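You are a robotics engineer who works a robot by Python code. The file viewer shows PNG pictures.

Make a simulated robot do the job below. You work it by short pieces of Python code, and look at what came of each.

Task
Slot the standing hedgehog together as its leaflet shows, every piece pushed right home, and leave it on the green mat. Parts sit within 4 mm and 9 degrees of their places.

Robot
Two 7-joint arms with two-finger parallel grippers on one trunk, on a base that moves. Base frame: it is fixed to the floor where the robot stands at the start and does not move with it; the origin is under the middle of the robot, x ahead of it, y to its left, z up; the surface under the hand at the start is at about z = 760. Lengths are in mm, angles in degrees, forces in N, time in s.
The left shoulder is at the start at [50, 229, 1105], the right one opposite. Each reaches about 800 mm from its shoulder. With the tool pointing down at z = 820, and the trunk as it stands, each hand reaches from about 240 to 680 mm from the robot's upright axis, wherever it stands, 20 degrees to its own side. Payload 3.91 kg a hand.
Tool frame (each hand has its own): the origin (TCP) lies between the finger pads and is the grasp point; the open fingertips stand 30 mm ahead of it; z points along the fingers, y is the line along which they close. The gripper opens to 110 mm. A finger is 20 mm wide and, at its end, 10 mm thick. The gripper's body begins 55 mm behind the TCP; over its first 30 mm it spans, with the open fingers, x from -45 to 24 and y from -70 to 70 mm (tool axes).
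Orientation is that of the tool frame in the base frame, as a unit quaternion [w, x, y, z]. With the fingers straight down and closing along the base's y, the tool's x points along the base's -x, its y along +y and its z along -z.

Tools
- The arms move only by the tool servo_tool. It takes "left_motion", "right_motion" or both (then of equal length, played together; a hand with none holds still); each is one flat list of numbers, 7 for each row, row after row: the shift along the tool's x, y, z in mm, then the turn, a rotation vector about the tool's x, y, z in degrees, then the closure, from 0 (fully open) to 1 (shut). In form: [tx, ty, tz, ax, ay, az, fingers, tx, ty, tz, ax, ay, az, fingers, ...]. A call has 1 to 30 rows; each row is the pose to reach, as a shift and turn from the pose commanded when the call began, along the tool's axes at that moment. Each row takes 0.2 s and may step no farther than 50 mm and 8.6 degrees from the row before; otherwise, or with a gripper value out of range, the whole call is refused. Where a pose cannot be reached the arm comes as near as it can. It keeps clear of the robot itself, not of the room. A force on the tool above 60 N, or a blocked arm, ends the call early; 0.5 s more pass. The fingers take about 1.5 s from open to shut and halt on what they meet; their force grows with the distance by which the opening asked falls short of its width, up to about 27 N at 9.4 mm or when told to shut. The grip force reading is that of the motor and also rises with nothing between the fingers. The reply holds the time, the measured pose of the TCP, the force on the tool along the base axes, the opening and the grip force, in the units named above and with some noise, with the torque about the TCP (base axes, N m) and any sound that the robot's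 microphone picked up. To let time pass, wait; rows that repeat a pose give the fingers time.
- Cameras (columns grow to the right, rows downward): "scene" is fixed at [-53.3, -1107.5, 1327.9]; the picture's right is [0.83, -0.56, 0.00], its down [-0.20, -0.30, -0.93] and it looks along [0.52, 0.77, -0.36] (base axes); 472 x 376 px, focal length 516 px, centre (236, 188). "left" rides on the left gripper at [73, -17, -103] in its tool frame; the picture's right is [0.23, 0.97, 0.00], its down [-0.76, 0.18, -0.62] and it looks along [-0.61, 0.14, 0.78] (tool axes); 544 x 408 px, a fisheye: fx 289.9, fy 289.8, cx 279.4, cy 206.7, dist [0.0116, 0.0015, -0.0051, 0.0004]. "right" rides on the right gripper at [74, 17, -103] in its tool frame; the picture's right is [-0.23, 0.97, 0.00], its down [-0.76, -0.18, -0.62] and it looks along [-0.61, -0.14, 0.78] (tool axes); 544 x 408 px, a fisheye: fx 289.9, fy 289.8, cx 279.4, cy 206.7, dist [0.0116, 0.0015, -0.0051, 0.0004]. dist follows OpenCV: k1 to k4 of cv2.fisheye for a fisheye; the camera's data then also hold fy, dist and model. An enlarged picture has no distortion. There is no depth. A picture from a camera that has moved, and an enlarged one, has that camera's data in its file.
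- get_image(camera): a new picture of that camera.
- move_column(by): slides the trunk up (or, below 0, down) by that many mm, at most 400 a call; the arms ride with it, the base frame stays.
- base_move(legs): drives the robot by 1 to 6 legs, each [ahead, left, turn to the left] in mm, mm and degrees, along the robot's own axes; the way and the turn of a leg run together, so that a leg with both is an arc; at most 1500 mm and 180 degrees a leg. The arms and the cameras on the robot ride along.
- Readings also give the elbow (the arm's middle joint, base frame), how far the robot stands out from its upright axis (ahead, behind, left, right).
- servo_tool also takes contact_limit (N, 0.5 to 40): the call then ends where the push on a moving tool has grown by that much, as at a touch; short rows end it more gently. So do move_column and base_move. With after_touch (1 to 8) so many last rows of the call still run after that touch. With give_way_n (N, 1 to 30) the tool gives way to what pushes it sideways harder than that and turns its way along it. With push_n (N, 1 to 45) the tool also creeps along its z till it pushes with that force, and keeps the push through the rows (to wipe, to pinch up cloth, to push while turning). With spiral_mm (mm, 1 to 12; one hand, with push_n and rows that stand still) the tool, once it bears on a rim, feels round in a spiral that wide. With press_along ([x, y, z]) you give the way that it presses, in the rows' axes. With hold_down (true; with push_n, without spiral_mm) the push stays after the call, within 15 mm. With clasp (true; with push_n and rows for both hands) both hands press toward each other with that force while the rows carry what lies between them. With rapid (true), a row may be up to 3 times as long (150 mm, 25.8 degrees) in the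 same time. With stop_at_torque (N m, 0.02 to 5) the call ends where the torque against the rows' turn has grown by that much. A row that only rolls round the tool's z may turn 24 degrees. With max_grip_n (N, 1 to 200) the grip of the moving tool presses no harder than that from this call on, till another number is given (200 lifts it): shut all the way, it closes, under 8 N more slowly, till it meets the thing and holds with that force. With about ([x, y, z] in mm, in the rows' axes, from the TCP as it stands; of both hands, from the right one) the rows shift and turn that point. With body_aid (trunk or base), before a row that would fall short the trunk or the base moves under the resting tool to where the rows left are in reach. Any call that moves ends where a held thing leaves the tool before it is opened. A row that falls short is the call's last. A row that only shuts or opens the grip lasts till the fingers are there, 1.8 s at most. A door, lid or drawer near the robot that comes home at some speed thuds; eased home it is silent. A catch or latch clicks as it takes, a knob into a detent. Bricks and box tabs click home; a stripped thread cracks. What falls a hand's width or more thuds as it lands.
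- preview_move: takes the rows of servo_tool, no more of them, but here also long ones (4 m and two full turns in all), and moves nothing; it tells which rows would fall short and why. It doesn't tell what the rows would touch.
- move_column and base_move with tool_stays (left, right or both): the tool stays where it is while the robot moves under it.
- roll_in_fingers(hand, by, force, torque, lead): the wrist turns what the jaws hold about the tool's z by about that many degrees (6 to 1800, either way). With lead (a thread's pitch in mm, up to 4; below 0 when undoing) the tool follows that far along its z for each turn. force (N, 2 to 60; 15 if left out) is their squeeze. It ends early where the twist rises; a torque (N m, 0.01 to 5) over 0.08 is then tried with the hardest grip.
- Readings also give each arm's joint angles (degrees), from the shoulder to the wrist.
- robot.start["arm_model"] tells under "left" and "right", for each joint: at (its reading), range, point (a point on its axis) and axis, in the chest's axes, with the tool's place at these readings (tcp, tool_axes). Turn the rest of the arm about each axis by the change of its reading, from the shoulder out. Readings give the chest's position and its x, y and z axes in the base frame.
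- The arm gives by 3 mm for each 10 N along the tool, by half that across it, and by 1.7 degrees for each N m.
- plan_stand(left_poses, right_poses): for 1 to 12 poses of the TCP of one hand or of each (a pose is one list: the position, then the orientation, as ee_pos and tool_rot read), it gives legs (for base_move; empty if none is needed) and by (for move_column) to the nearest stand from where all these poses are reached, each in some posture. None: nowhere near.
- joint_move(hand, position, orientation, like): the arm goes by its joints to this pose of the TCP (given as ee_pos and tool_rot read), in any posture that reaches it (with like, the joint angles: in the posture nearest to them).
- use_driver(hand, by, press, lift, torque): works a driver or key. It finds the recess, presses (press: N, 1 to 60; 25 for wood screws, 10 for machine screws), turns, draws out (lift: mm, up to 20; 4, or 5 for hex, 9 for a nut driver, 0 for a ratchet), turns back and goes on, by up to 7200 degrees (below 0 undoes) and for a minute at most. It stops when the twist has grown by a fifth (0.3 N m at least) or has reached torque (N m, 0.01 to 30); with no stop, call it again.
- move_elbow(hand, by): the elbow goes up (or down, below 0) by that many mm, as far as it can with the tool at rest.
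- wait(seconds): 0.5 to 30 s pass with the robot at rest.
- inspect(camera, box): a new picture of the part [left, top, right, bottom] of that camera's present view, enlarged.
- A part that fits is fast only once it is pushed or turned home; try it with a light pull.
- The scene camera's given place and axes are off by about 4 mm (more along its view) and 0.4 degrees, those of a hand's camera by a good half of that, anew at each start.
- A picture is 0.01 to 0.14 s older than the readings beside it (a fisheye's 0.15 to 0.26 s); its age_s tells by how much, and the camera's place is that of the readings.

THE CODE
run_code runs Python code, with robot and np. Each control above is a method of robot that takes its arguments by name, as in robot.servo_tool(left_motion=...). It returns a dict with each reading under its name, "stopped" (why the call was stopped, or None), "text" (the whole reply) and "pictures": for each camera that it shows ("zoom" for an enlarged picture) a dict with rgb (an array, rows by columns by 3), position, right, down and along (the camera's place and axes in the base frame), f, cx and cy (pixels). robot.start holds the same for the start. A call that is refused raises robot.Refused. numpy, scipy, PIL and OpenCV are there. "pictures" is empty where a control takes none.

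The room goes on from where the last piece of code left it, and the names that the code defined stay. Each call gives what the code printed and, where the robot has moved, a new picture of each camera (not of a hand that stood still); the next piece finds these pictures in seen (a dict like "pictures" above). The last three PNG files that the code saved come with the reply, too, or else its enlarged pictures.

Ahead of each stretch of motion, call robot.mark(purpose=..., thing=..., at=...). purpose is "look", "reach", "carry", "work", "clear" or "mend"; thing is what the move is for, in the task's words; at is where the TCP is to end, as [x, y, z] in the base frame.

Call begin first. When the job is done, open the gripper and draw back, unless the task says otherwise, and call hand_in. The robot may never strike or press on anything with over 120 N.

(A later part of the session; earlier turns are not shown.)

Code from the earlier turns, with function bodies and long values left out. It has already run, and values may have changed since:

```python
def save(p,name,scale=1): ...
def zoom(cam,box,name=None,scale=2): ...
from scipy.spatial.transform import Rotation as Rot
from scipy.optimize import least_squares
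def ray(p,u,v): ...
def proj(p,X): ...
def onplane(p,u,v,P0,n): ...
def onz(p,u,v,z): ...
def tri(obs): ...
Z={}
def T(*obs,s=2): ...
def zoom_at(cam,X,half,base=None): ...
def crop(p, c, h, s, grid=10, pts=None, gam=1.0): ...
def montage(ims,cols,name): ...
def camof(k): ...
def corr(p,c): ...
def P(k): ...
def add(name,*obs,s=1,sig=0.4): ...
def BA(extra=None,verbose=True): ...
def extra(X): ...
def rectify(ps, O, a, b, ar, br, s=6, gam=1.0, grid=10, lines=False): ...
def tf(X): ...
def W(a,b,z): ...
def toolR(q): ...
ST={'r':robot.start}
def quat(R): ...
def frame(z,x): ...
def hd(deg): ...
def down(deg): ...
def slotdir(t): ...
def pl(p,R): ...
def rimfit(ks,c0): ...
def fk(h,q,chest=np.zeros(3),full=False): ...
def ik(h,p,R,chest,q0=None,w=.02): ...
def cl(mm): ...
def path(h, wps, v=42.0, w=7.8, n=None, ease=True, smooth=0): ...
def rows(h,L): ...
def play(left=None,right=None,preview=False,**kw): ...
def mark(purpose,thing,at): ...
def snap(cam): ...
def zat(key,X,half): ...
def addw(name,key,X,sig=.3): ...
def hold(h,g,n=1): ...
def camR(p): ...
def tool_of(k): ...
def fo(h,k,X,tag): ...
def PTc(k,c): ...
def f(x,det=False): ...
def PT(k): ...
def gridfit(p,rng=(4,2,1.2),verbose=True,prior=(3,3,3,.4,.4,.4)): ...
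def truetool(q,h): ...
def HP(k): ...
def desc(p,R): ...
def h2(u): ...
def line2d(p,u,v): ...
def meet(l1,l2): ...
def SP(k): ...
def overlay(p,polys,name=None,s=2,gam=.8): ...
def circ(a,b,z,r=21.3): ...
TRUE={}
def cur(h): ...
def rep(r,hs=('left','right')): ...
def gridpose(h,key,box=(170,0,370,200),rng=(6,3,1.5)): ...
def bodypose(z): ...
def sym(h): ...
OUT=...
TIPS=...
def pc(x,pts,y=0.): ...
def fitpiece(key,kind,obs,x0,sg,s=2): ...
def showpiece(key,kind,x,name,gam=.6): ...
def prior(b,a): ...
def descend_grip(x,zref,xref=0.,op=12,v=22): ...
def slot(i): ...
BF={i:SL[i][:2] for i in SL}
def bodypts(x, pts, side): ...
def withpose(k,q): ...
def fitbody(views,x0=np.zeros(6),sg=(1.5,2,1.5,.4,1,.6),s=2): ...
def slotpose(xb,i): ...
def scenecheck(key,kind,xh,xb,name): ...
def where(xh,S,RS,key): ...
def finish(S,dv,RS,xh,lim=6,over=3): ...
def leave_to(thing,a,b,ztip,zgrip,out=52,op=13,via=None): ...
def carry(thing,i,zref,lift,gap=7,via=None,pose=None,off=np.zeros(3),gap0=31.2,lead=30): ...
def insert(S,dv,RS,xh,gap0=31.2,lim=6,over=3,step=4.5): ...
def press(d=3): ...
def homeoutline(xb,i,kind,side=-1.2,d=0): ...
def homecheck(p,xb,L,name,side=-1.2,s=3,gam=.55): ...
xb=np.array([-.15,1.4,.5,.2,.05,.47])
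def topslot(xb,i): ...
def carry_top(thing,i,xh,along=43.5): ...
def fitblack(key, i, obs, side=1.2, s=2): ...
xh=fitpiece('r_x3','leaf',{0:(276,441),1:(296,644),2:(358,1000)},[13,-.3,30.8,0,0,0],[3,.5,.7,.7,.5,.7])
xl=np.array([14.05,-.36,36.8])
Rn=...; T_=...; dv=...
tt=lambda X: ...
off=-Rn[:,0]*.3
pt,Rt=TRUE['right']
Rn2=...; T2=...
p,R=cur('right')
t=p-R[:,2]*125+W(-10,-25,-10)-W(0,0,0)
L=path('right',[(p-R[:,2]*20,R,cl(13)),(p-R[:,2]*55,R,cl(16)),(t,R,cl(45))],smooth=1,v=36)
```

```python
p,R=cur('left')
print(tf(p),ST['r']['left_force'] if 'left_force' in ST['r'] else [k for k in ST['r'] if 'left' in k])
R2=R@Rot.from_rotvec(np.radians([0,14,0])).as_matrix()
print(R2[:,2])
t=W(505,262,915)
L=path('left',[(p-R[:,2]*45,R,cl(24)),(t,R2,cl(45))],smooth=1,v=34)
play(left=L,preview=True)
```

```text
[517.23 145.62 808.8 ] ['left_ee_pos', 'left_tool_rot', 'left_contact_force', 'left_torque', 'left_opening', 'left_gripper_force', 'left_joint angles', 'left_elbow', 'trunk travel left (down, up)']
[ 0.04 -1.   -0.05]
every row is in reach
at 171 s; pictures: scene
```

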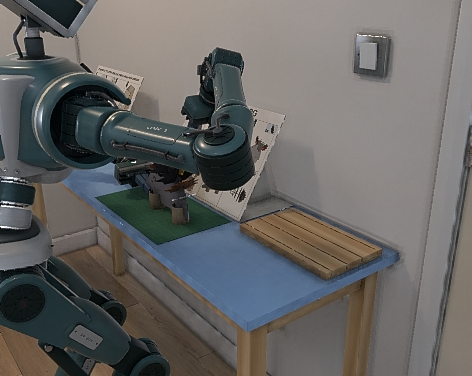

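```python
mark('clear','hedgehog body',t)
play(left=[(p,R,cl(20))])
L=path('left',[(p-R[:,2]*45,R,cl(24)),(t,R2,cl(45))],smooth=1,v=34)
play(left=L)
Z['l_y2']=zoom('left',[170,0,390,200],'a.png')
Z['s_y2']=zoom('scene',[125,145,215,235],'b.png')
Z['r_y2']=zoom('right',[190,0,350,130],'c.png')
```

```text
t 171.3 stopped: None
  left tf [517.23 145.62 808.9 ] z [-0.001, -0.957, -0.289] F [0.3  0.09 0.2 ] Tq [-0.01, 0.02, -0.03] open 20.1 gf 0.1 q [  38.   68.  -79.  117.  -29.   32. -108.]
t 173.7 stopped: None
  left tf [506.57 260.78 915.8 ] z [-0.001, -0.999, -0.048] F [-0.01 -0.2   0.2 ] Tq [0.01, 0.0, 0.03] open 45.2 gf 0.0 q [  32.   90.  -68.  117.   -1.   60. -125.]
at 174 s; pictures: scene, left, a.png, b.png, c.png
```

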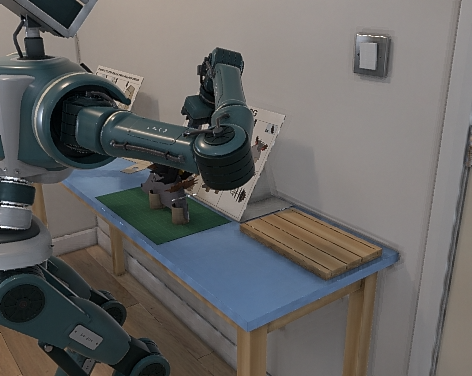

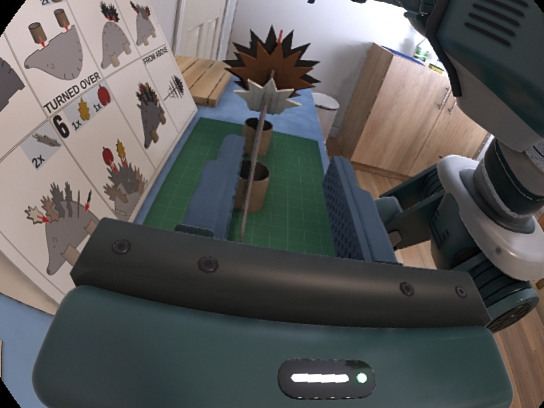

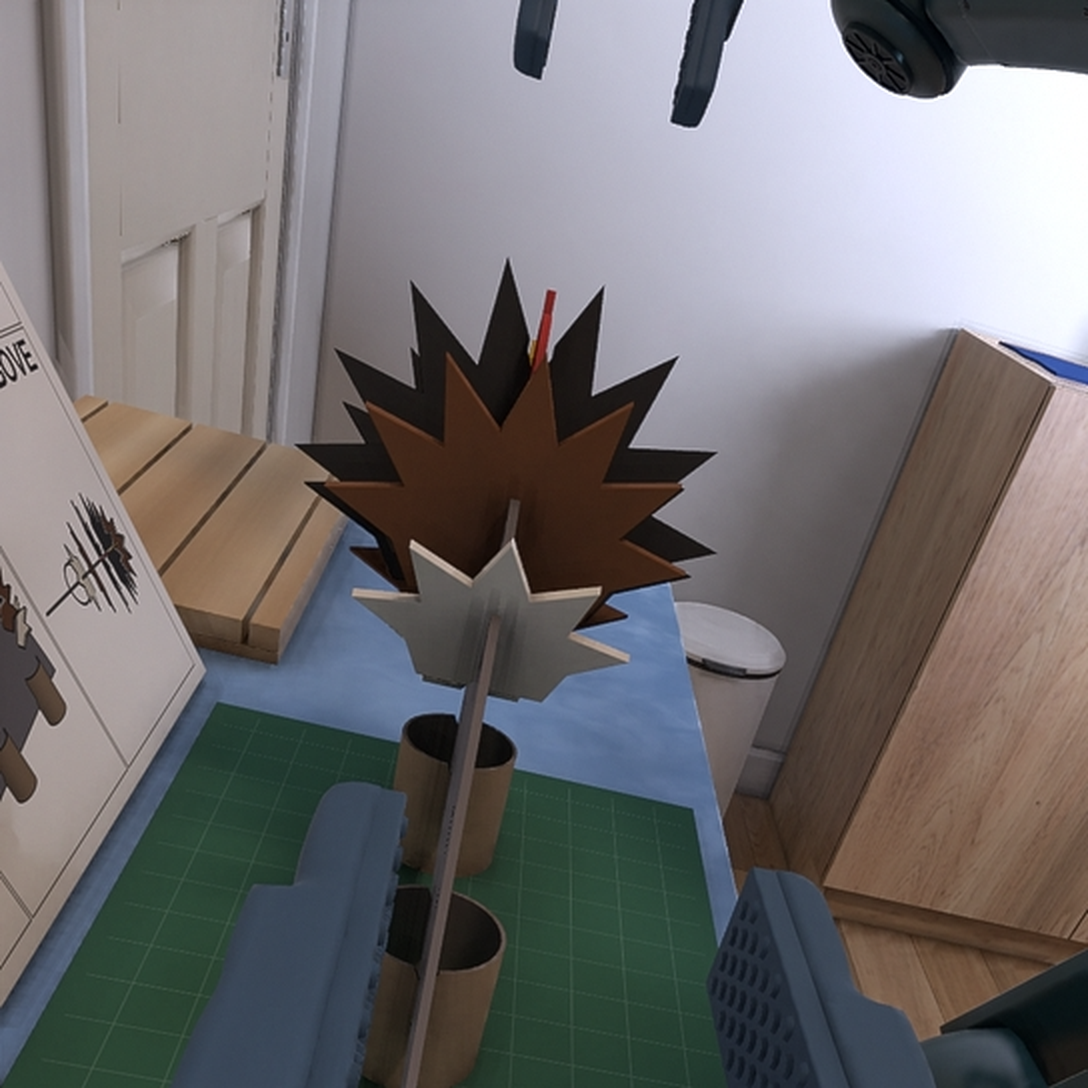

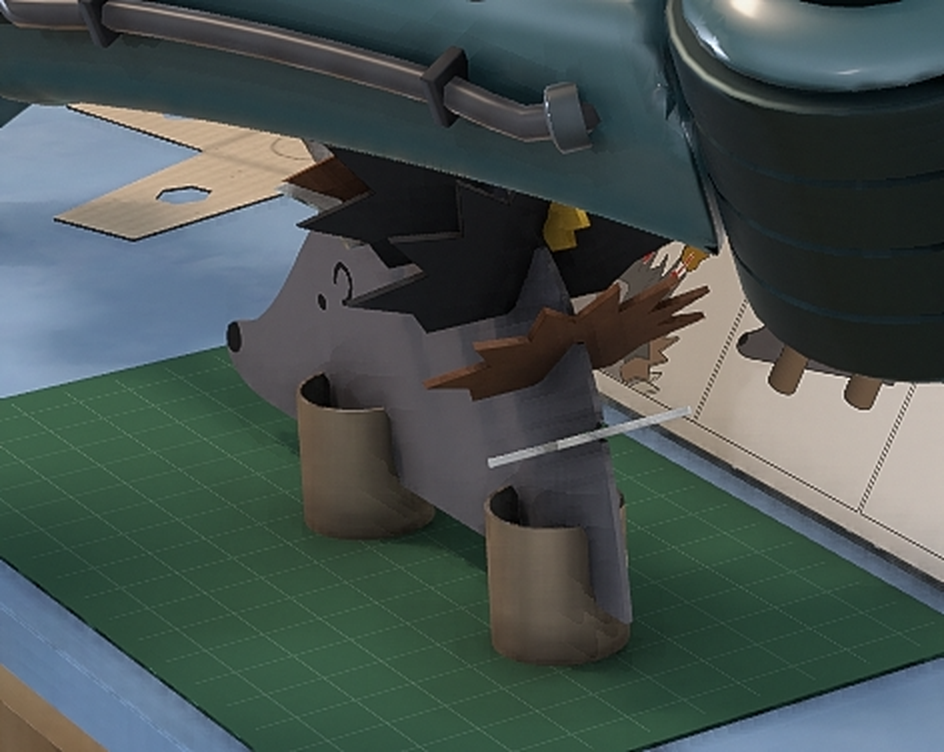

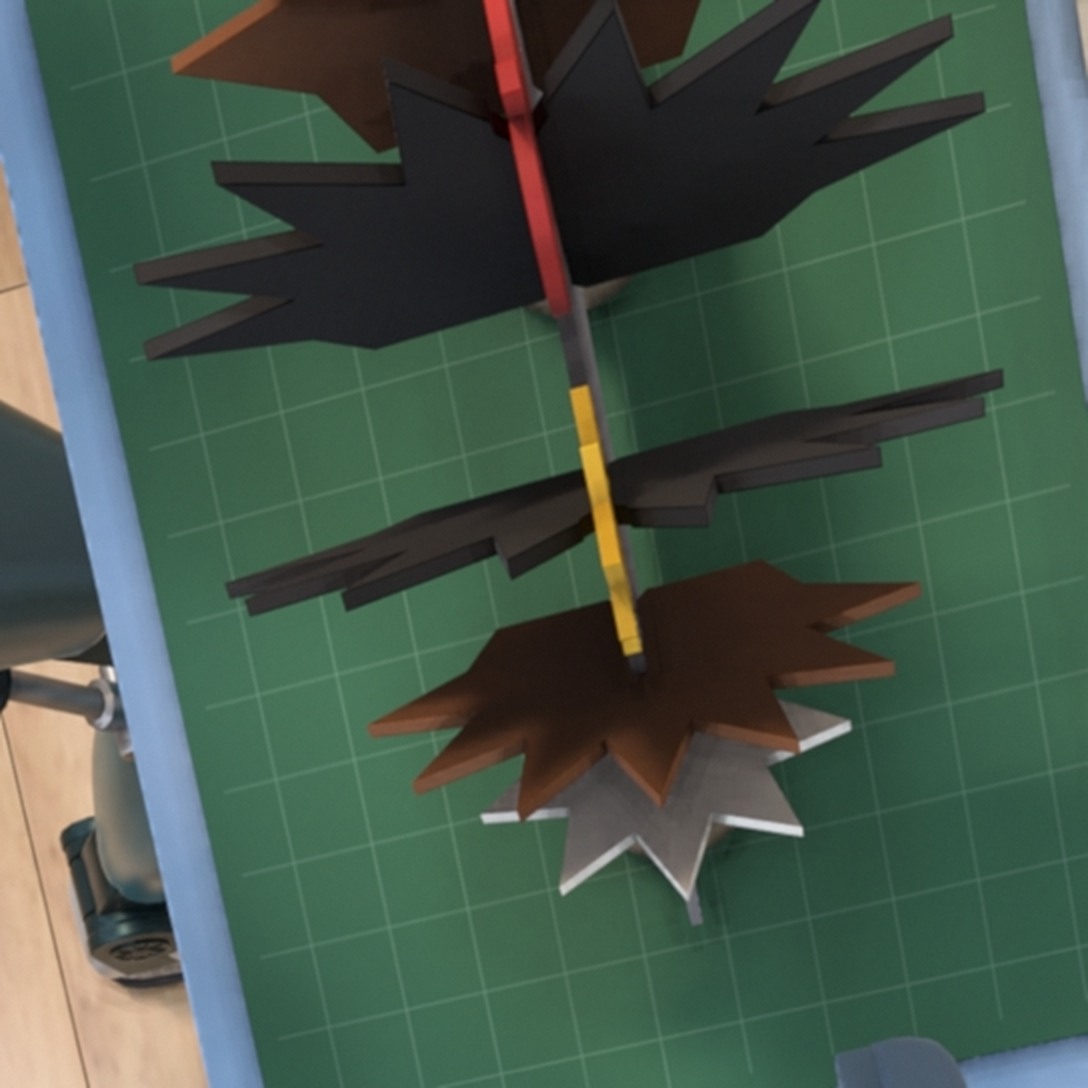

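```python
print(BF)
LL=[(3,'black'),(4,'black'),(2,'brown'),(5,'brown'),(1,'white'),(6,'white')]
homecheck(SP('s_y2'),xb,LL,'a.png',s=3)
ql=gridpose('left','l_y3',box=(130,60,360,260))
qr=gridpose('right','r_y3',box=(180,0,400,170))
```

```text
{1: (305.5, 865.1), 2: (335.4, 880.25), 3: (369.4, 878.6), 4: (396.0, 862.4), 5: (413.4, 840.5), 6: (422.75, 816.4), 'eye': (261.5, 814.3), 'rear': (448.0, 764.2), 'nose': (193.2, 782.3)}
gridfit n 359 med res 0.014 shift [-1.96  1.44  1.65] rot [-0.07 -0.15 -0.25]
left grid p [504.96 262.41 914.71]  x [0.0068, -0.0492, 0.9988] z [0.0062, -0.9988, -0.0492]
gridfit n 389 med res 0.004 shift [ 0.75 -3.55  0.2 ] rot [ 0.07  0.04 -0.23]
right grid p [ 509.82 -156.69 1025.73]  x [-0.0078, 0.8579, 0.5137] z [0.0024, 0.5138, -0.8579]
at 174 s; pictures: a.png
```

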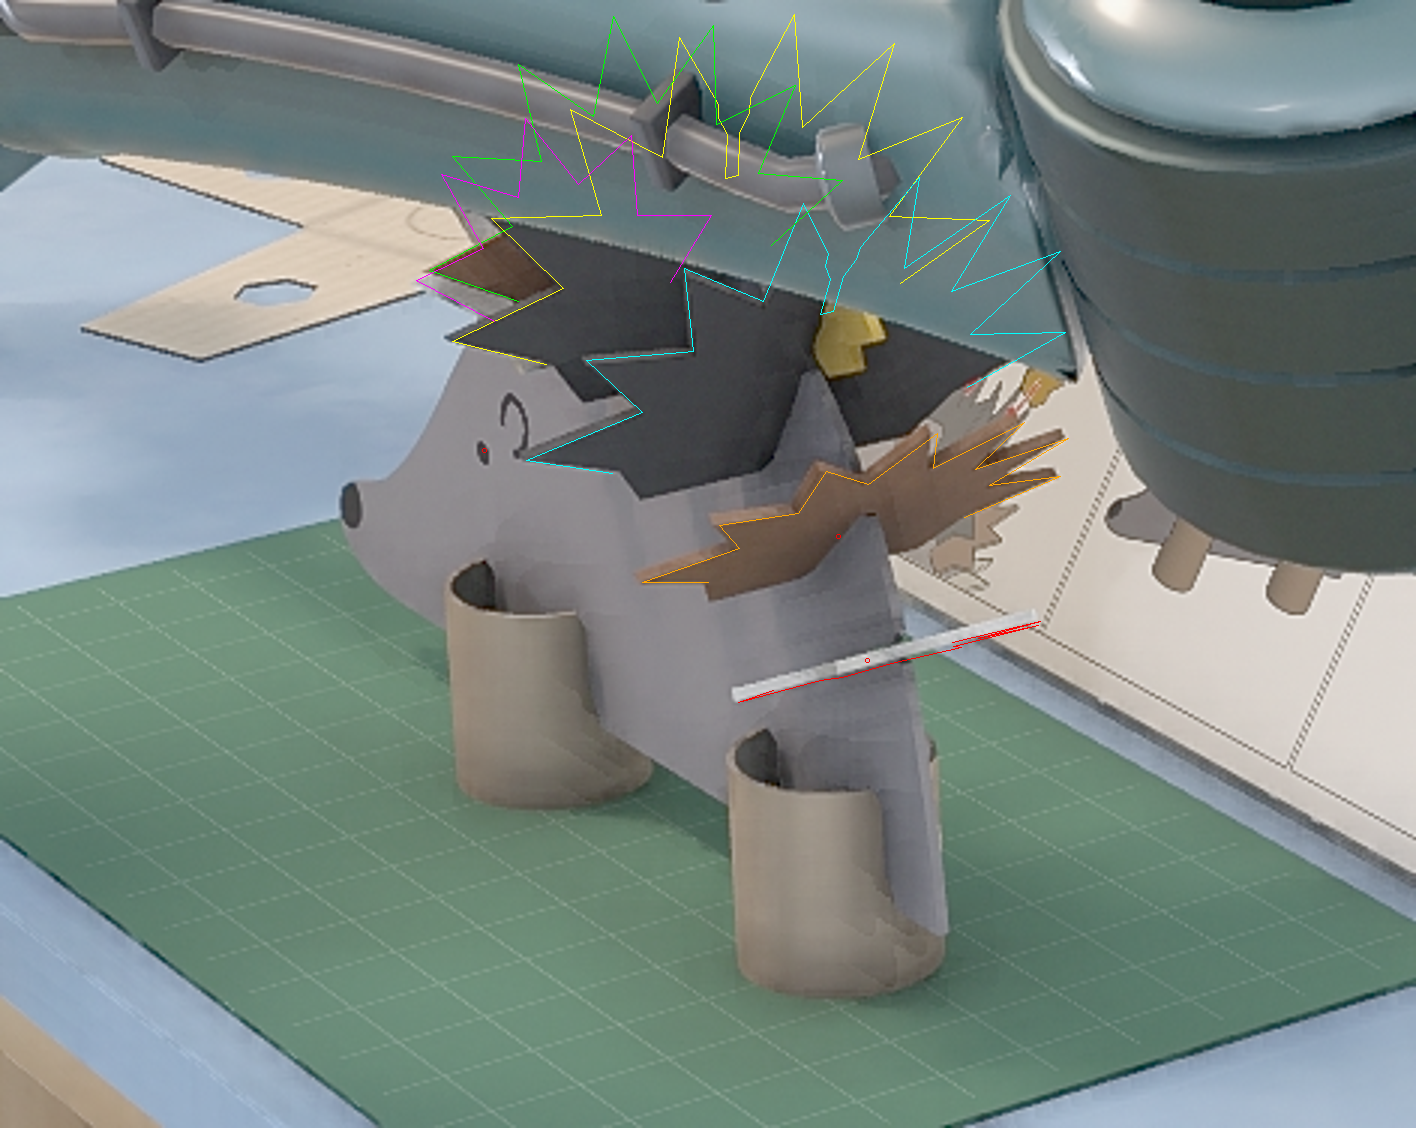

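```python
def GP(h,key):
    p=dict(PT(key));pt,Rt=TRUE[h]
    p['position']=pt+Rt@p['position']
    for k in ('right','down','along'): p[k]=Rt@p[k]
    return p
Z['l_y4']=zoom('left',[218,18,326,126])
Z['r_y4']=zoom('right',[200,0,350,125])
def topo(i,kind,zs):
    S,dv,RA=topslot(xb,i)
    o=np.array(OUT[kind],float)
    return S+np.outer(o[:,0],RA[:,0])+np.outer(o[:,1]-zs,dv)
print(OUT.get('apple'))
ex_=[(topo(4,'leaf',773.4),'white')]+([(topo(3,'apple',773.4),'white')] if 'apple' in OUT else [])
cols=['yellow','cyan','lime','orange','magenta','red']
overlay(GP('left','l_y4'),[(homeoutline(xb,i,k,1.2),c) for (i,k),c in zip(LL,cols) if i<=3]+ex_[1:],'a.png',s=2,gam=.6)
overlay(GP('right','r_y4'),[(homeoutline(xb,i,k,1.2),c) for (i,k),c in zip(LL,cols) if i>=3]+ex_,'b.png',s=2,gam=.6)
overlay(SP('s_y2'),ex_[:1],'c.png',s=3,gam=.55)
```

```text
[(17.4, 775), (17.7, 779), (17.2, 784), (15, 789), (11, 793), (5, 795.5), (1.5, 794.7), (1.5, 801.5), (-1.5, 801.5), (-1.5, 794.7), (-5, 795.5), (-11, 793), (-15, 789), (-17.2, 784), (-17.7, 779), (-17.4, 775)]
at 174 s; pictures: a.png, b.png, c.png
```

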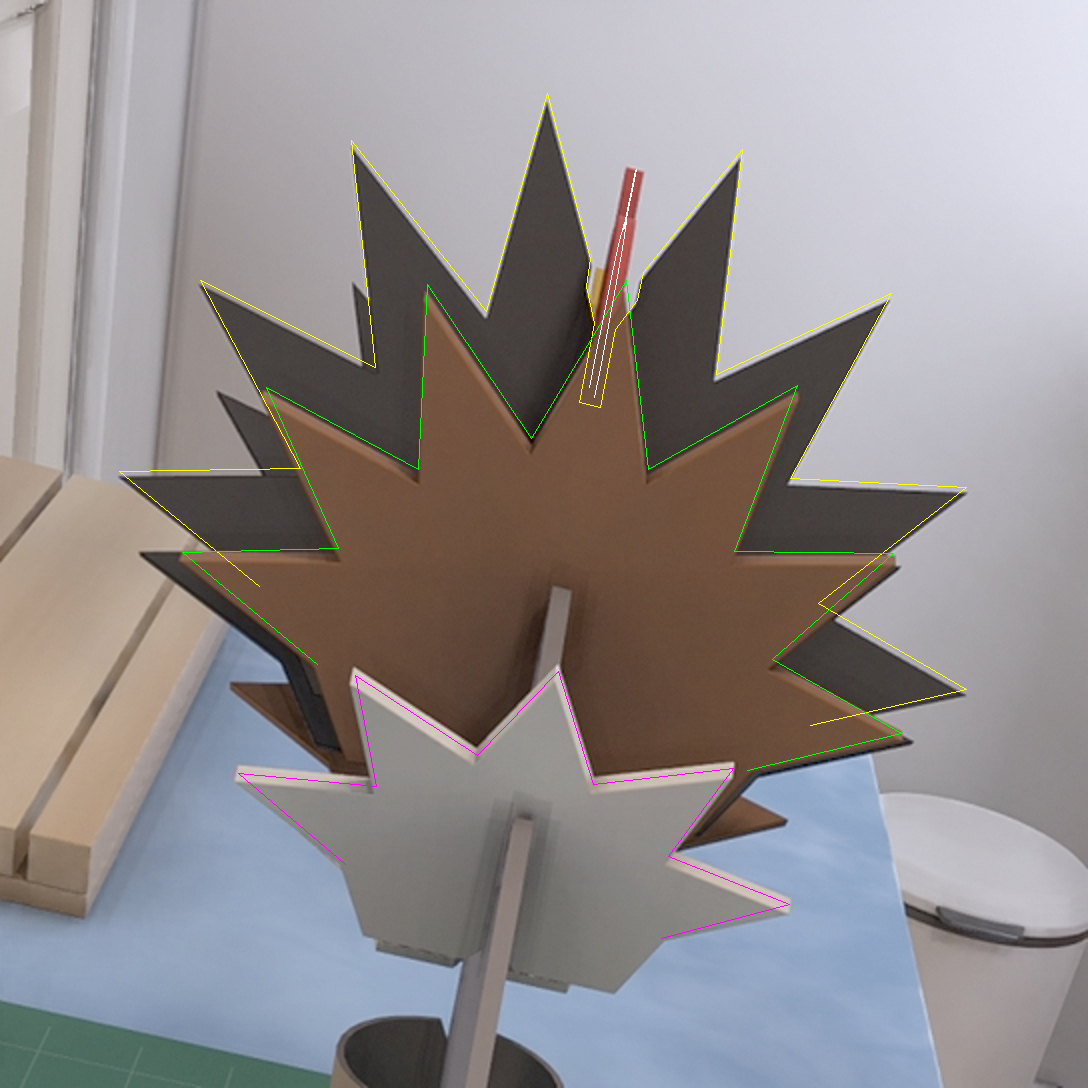

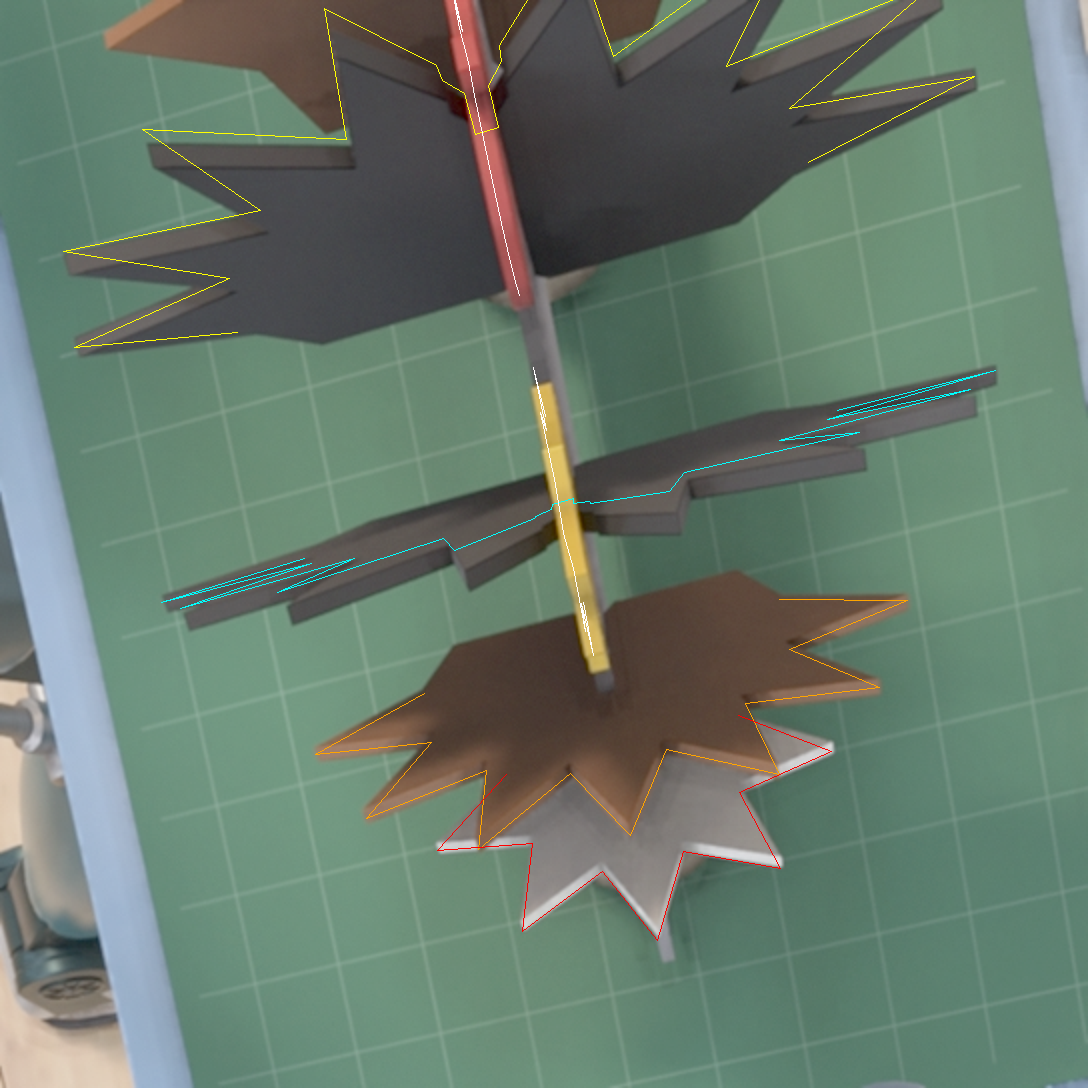

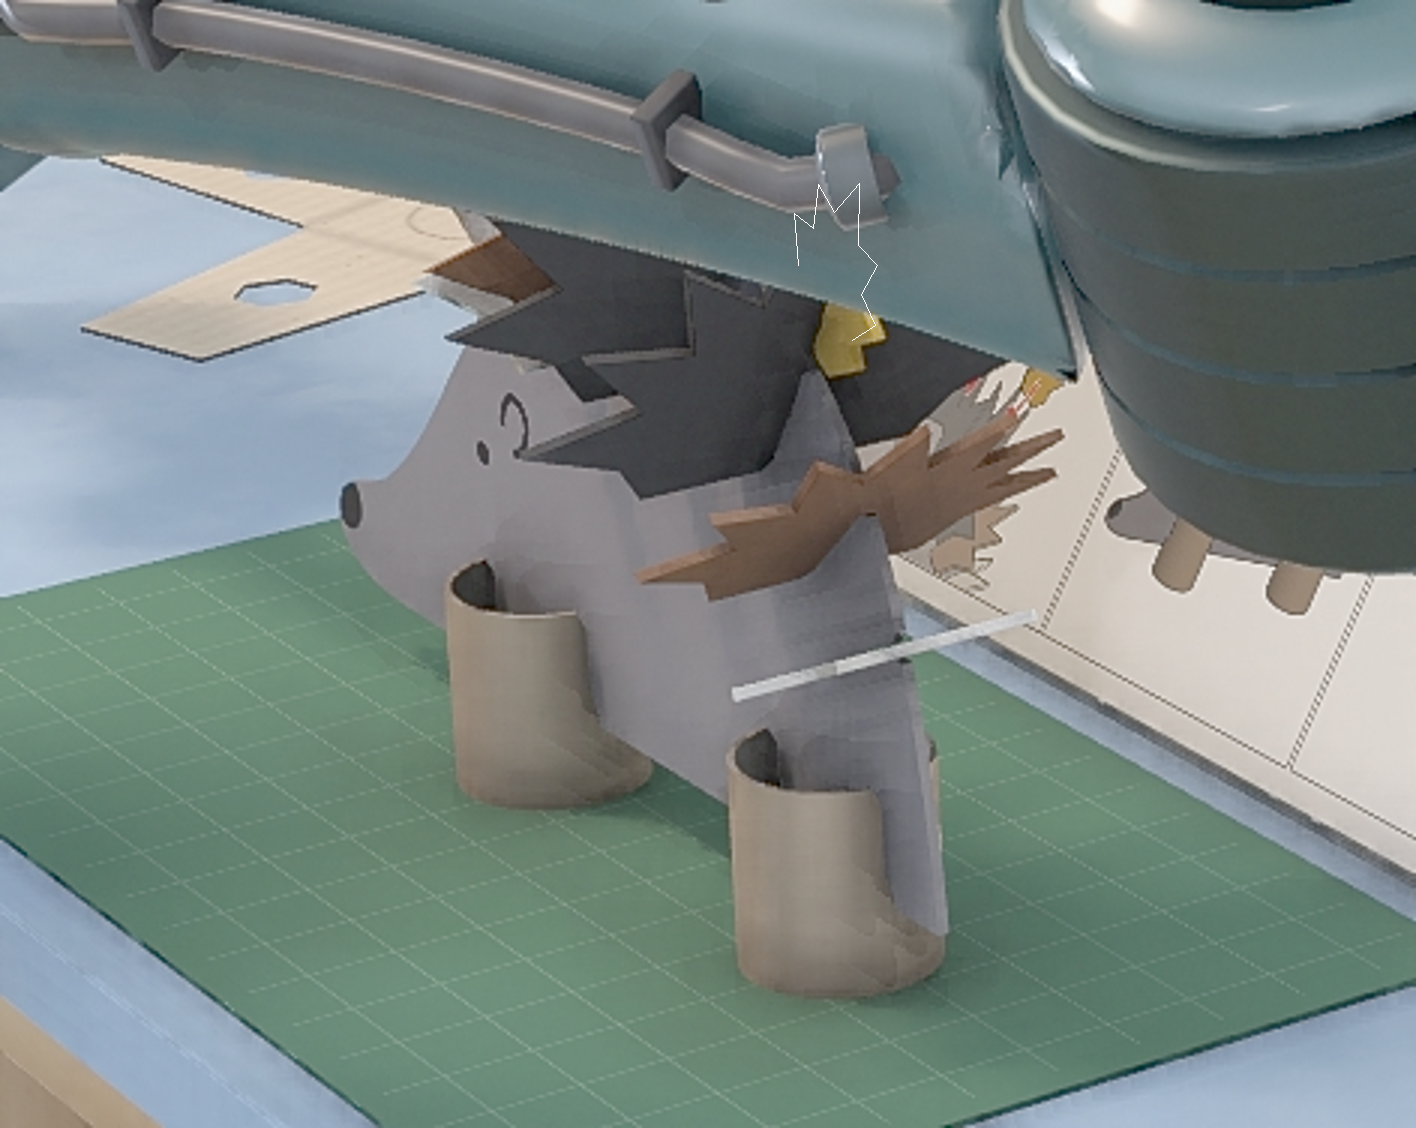

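```python
Z['r_y5']=zoom('right',[255,35,299,79],'a.png')
Z['s_y5']=zoom('scene',[172,160,202,184],'b.png')
Z['l_y5']=zoom('left',[262,24,298,60],'c.png')
S,dv4,RA=topslot(xb,4)
for key,p in (('r',GP('right','r_y5')),('s',SP('s_y5')),('l',GP('left','l_y5'))):
    o=np.array(TIPS['leaf']);X=S+np.outer(o[:,0],RA[:,0])+np.outer(o[:,1]-773.4,dv4)
    print(key,np.round((proj(p,X)+.5)*2-.5))
```

```text
r [[476.  55.]
 [493. 163.]
 [547. 450.]
 [601. 684.]
 [619. 743.]]
s [[154.  63.]
 [213. -10.]
 [316. -14.]
 [361. 192.]
 [357. 342.]]
l [[492. 700.]
 [517. 560.]
 [530. 468.]
 [490. 659.]
 [459. 822.]]
at 174 s; pictures: a.png, b.png, c.png
```

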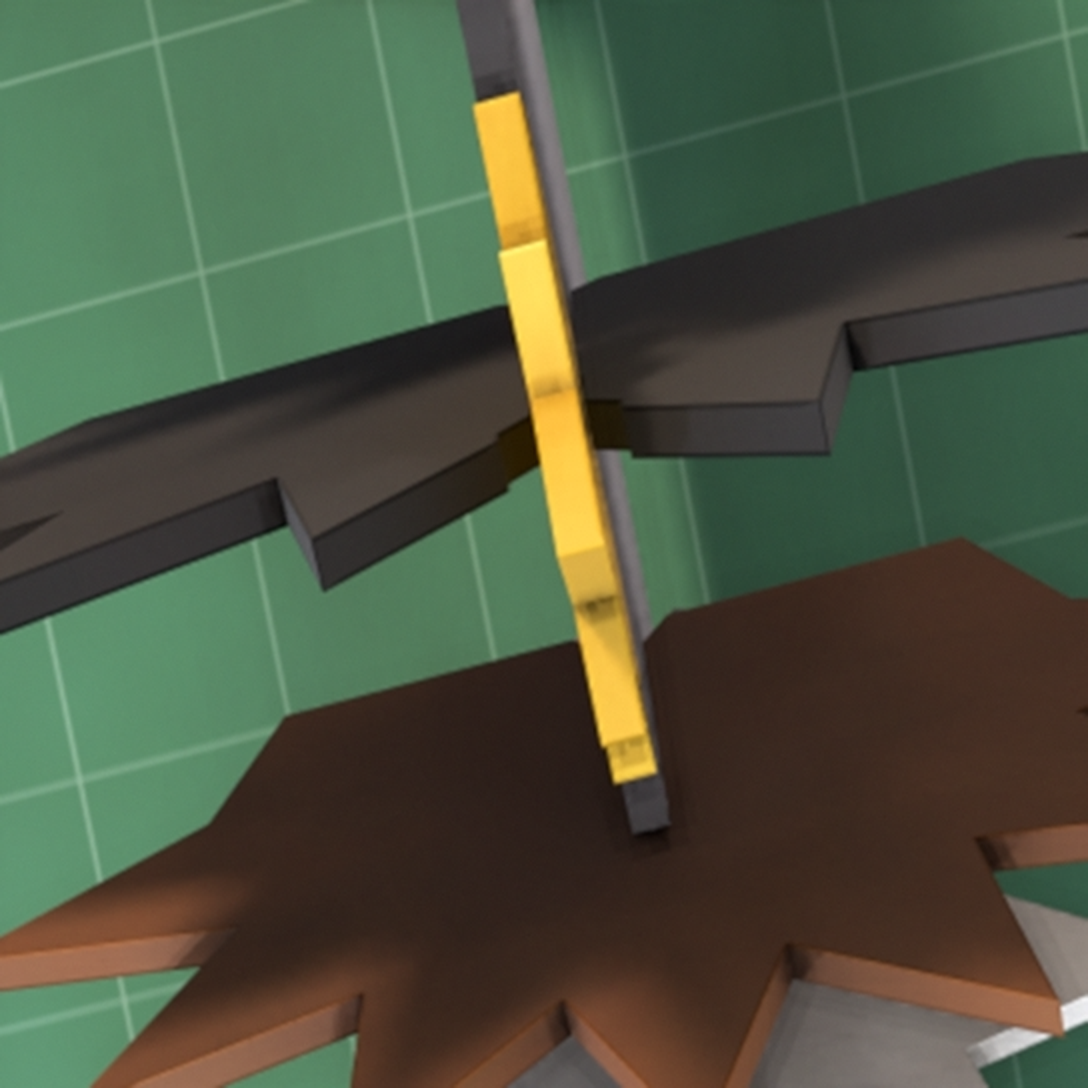

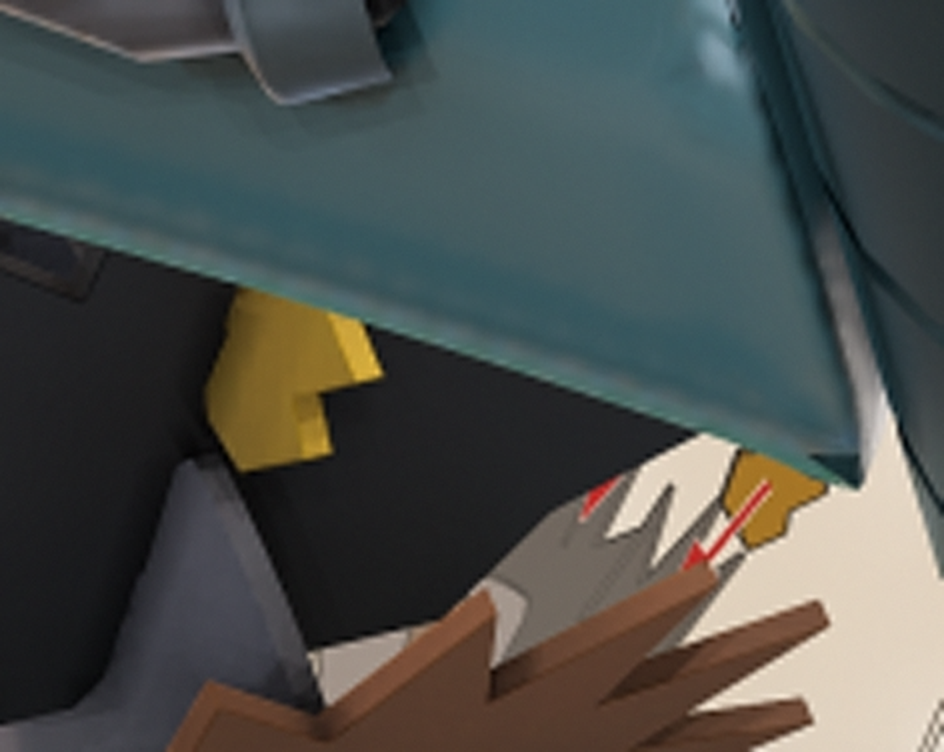

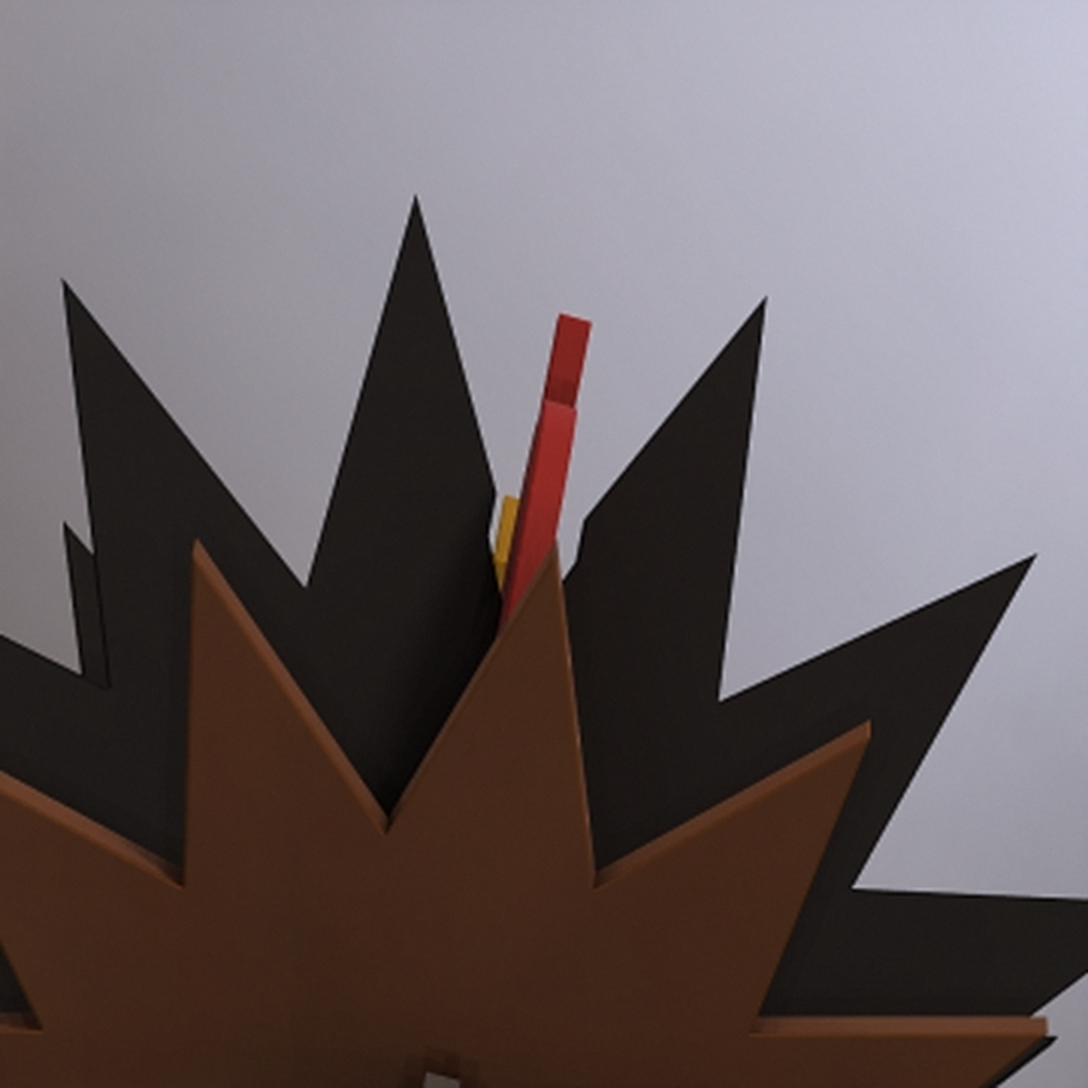

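```python
pr,ps,pl=GP('right','r_y5'),SP('s_y5'),GP('left','l_y5')
obs=[(pr,0,(497,98)),(pr,1,(523,247)),(pr,2,(580,549)),(pr,3,(623,740)),(pr,4,(634,779)),(ps,4,(369,380)),(pl,2,(520,499))]
def leafpts(x,pts):
    o=np.array(pts,float);Lc=np.c_[o[:,0],np.zeros(len(o)),-(o[:,1]-773.4)]
    return (Lc@Rot.from_rotvec(np.radians(x[3:])).as_matrix().T+x[:3])@RA.T+S
def f(x):
    r=[]
    for p,k,uv in obs:
        X=leafpts(x,[TIPS['leaf'][k]]);r+=list((proj(p,X)[0]-((np.array(uv)+.5)/2-.5))*((X[0]-p['position'])@p['along'])/p['f'])
    return np.array(r)
r=least_squares(f,np.zeros(6));print('leaf vs nominal (slot top; x nose, y side, z down)',r.x,np.round(r.fun,1))
for nm,pt_ in (('slot',(0,773.4)),('middle',(0,783)),('tip',(0,807.8))):
    print(nm,np.round(np.linalg.norm(leafpts(r.x,[pt_])-leafpts(np.zeros(6),[pt_])),2))
# black 4 and brown 5, white 6 in the same right picture
overlay(GP('right','r_y4'),[(homeoutline(xb,5,'brown',1.2),'orange'),(bodypts(xb,[BF['rear']],0),'red')],'a.png',s=2,gam=.6)
```

```text
leaf vs nominal (slot top; x nose, y side, z down) [-1.07  0.62  0.61 -0.25  6.08  0.36] [ 0.1  0.3 -0.1 -0.3 -0.2  0.  -0.   0.3  0.  -0.3 -0.   0.1 -0.2 -0.1]
slot 1.38
middle 2.26
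tip 4.8
at 174 s; pictures: a.png
```

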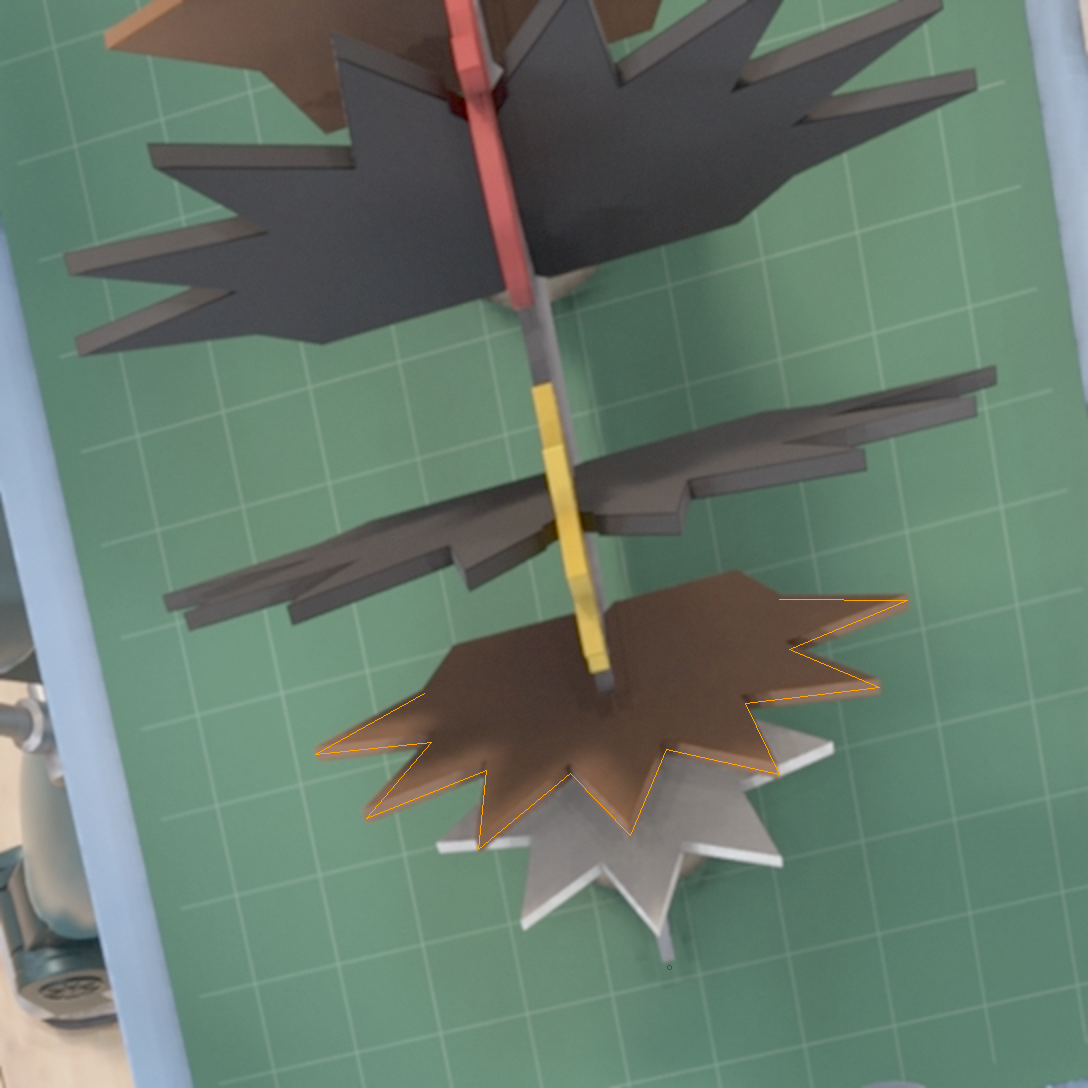

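Request:
hand_in()

```text
Handed in.
```

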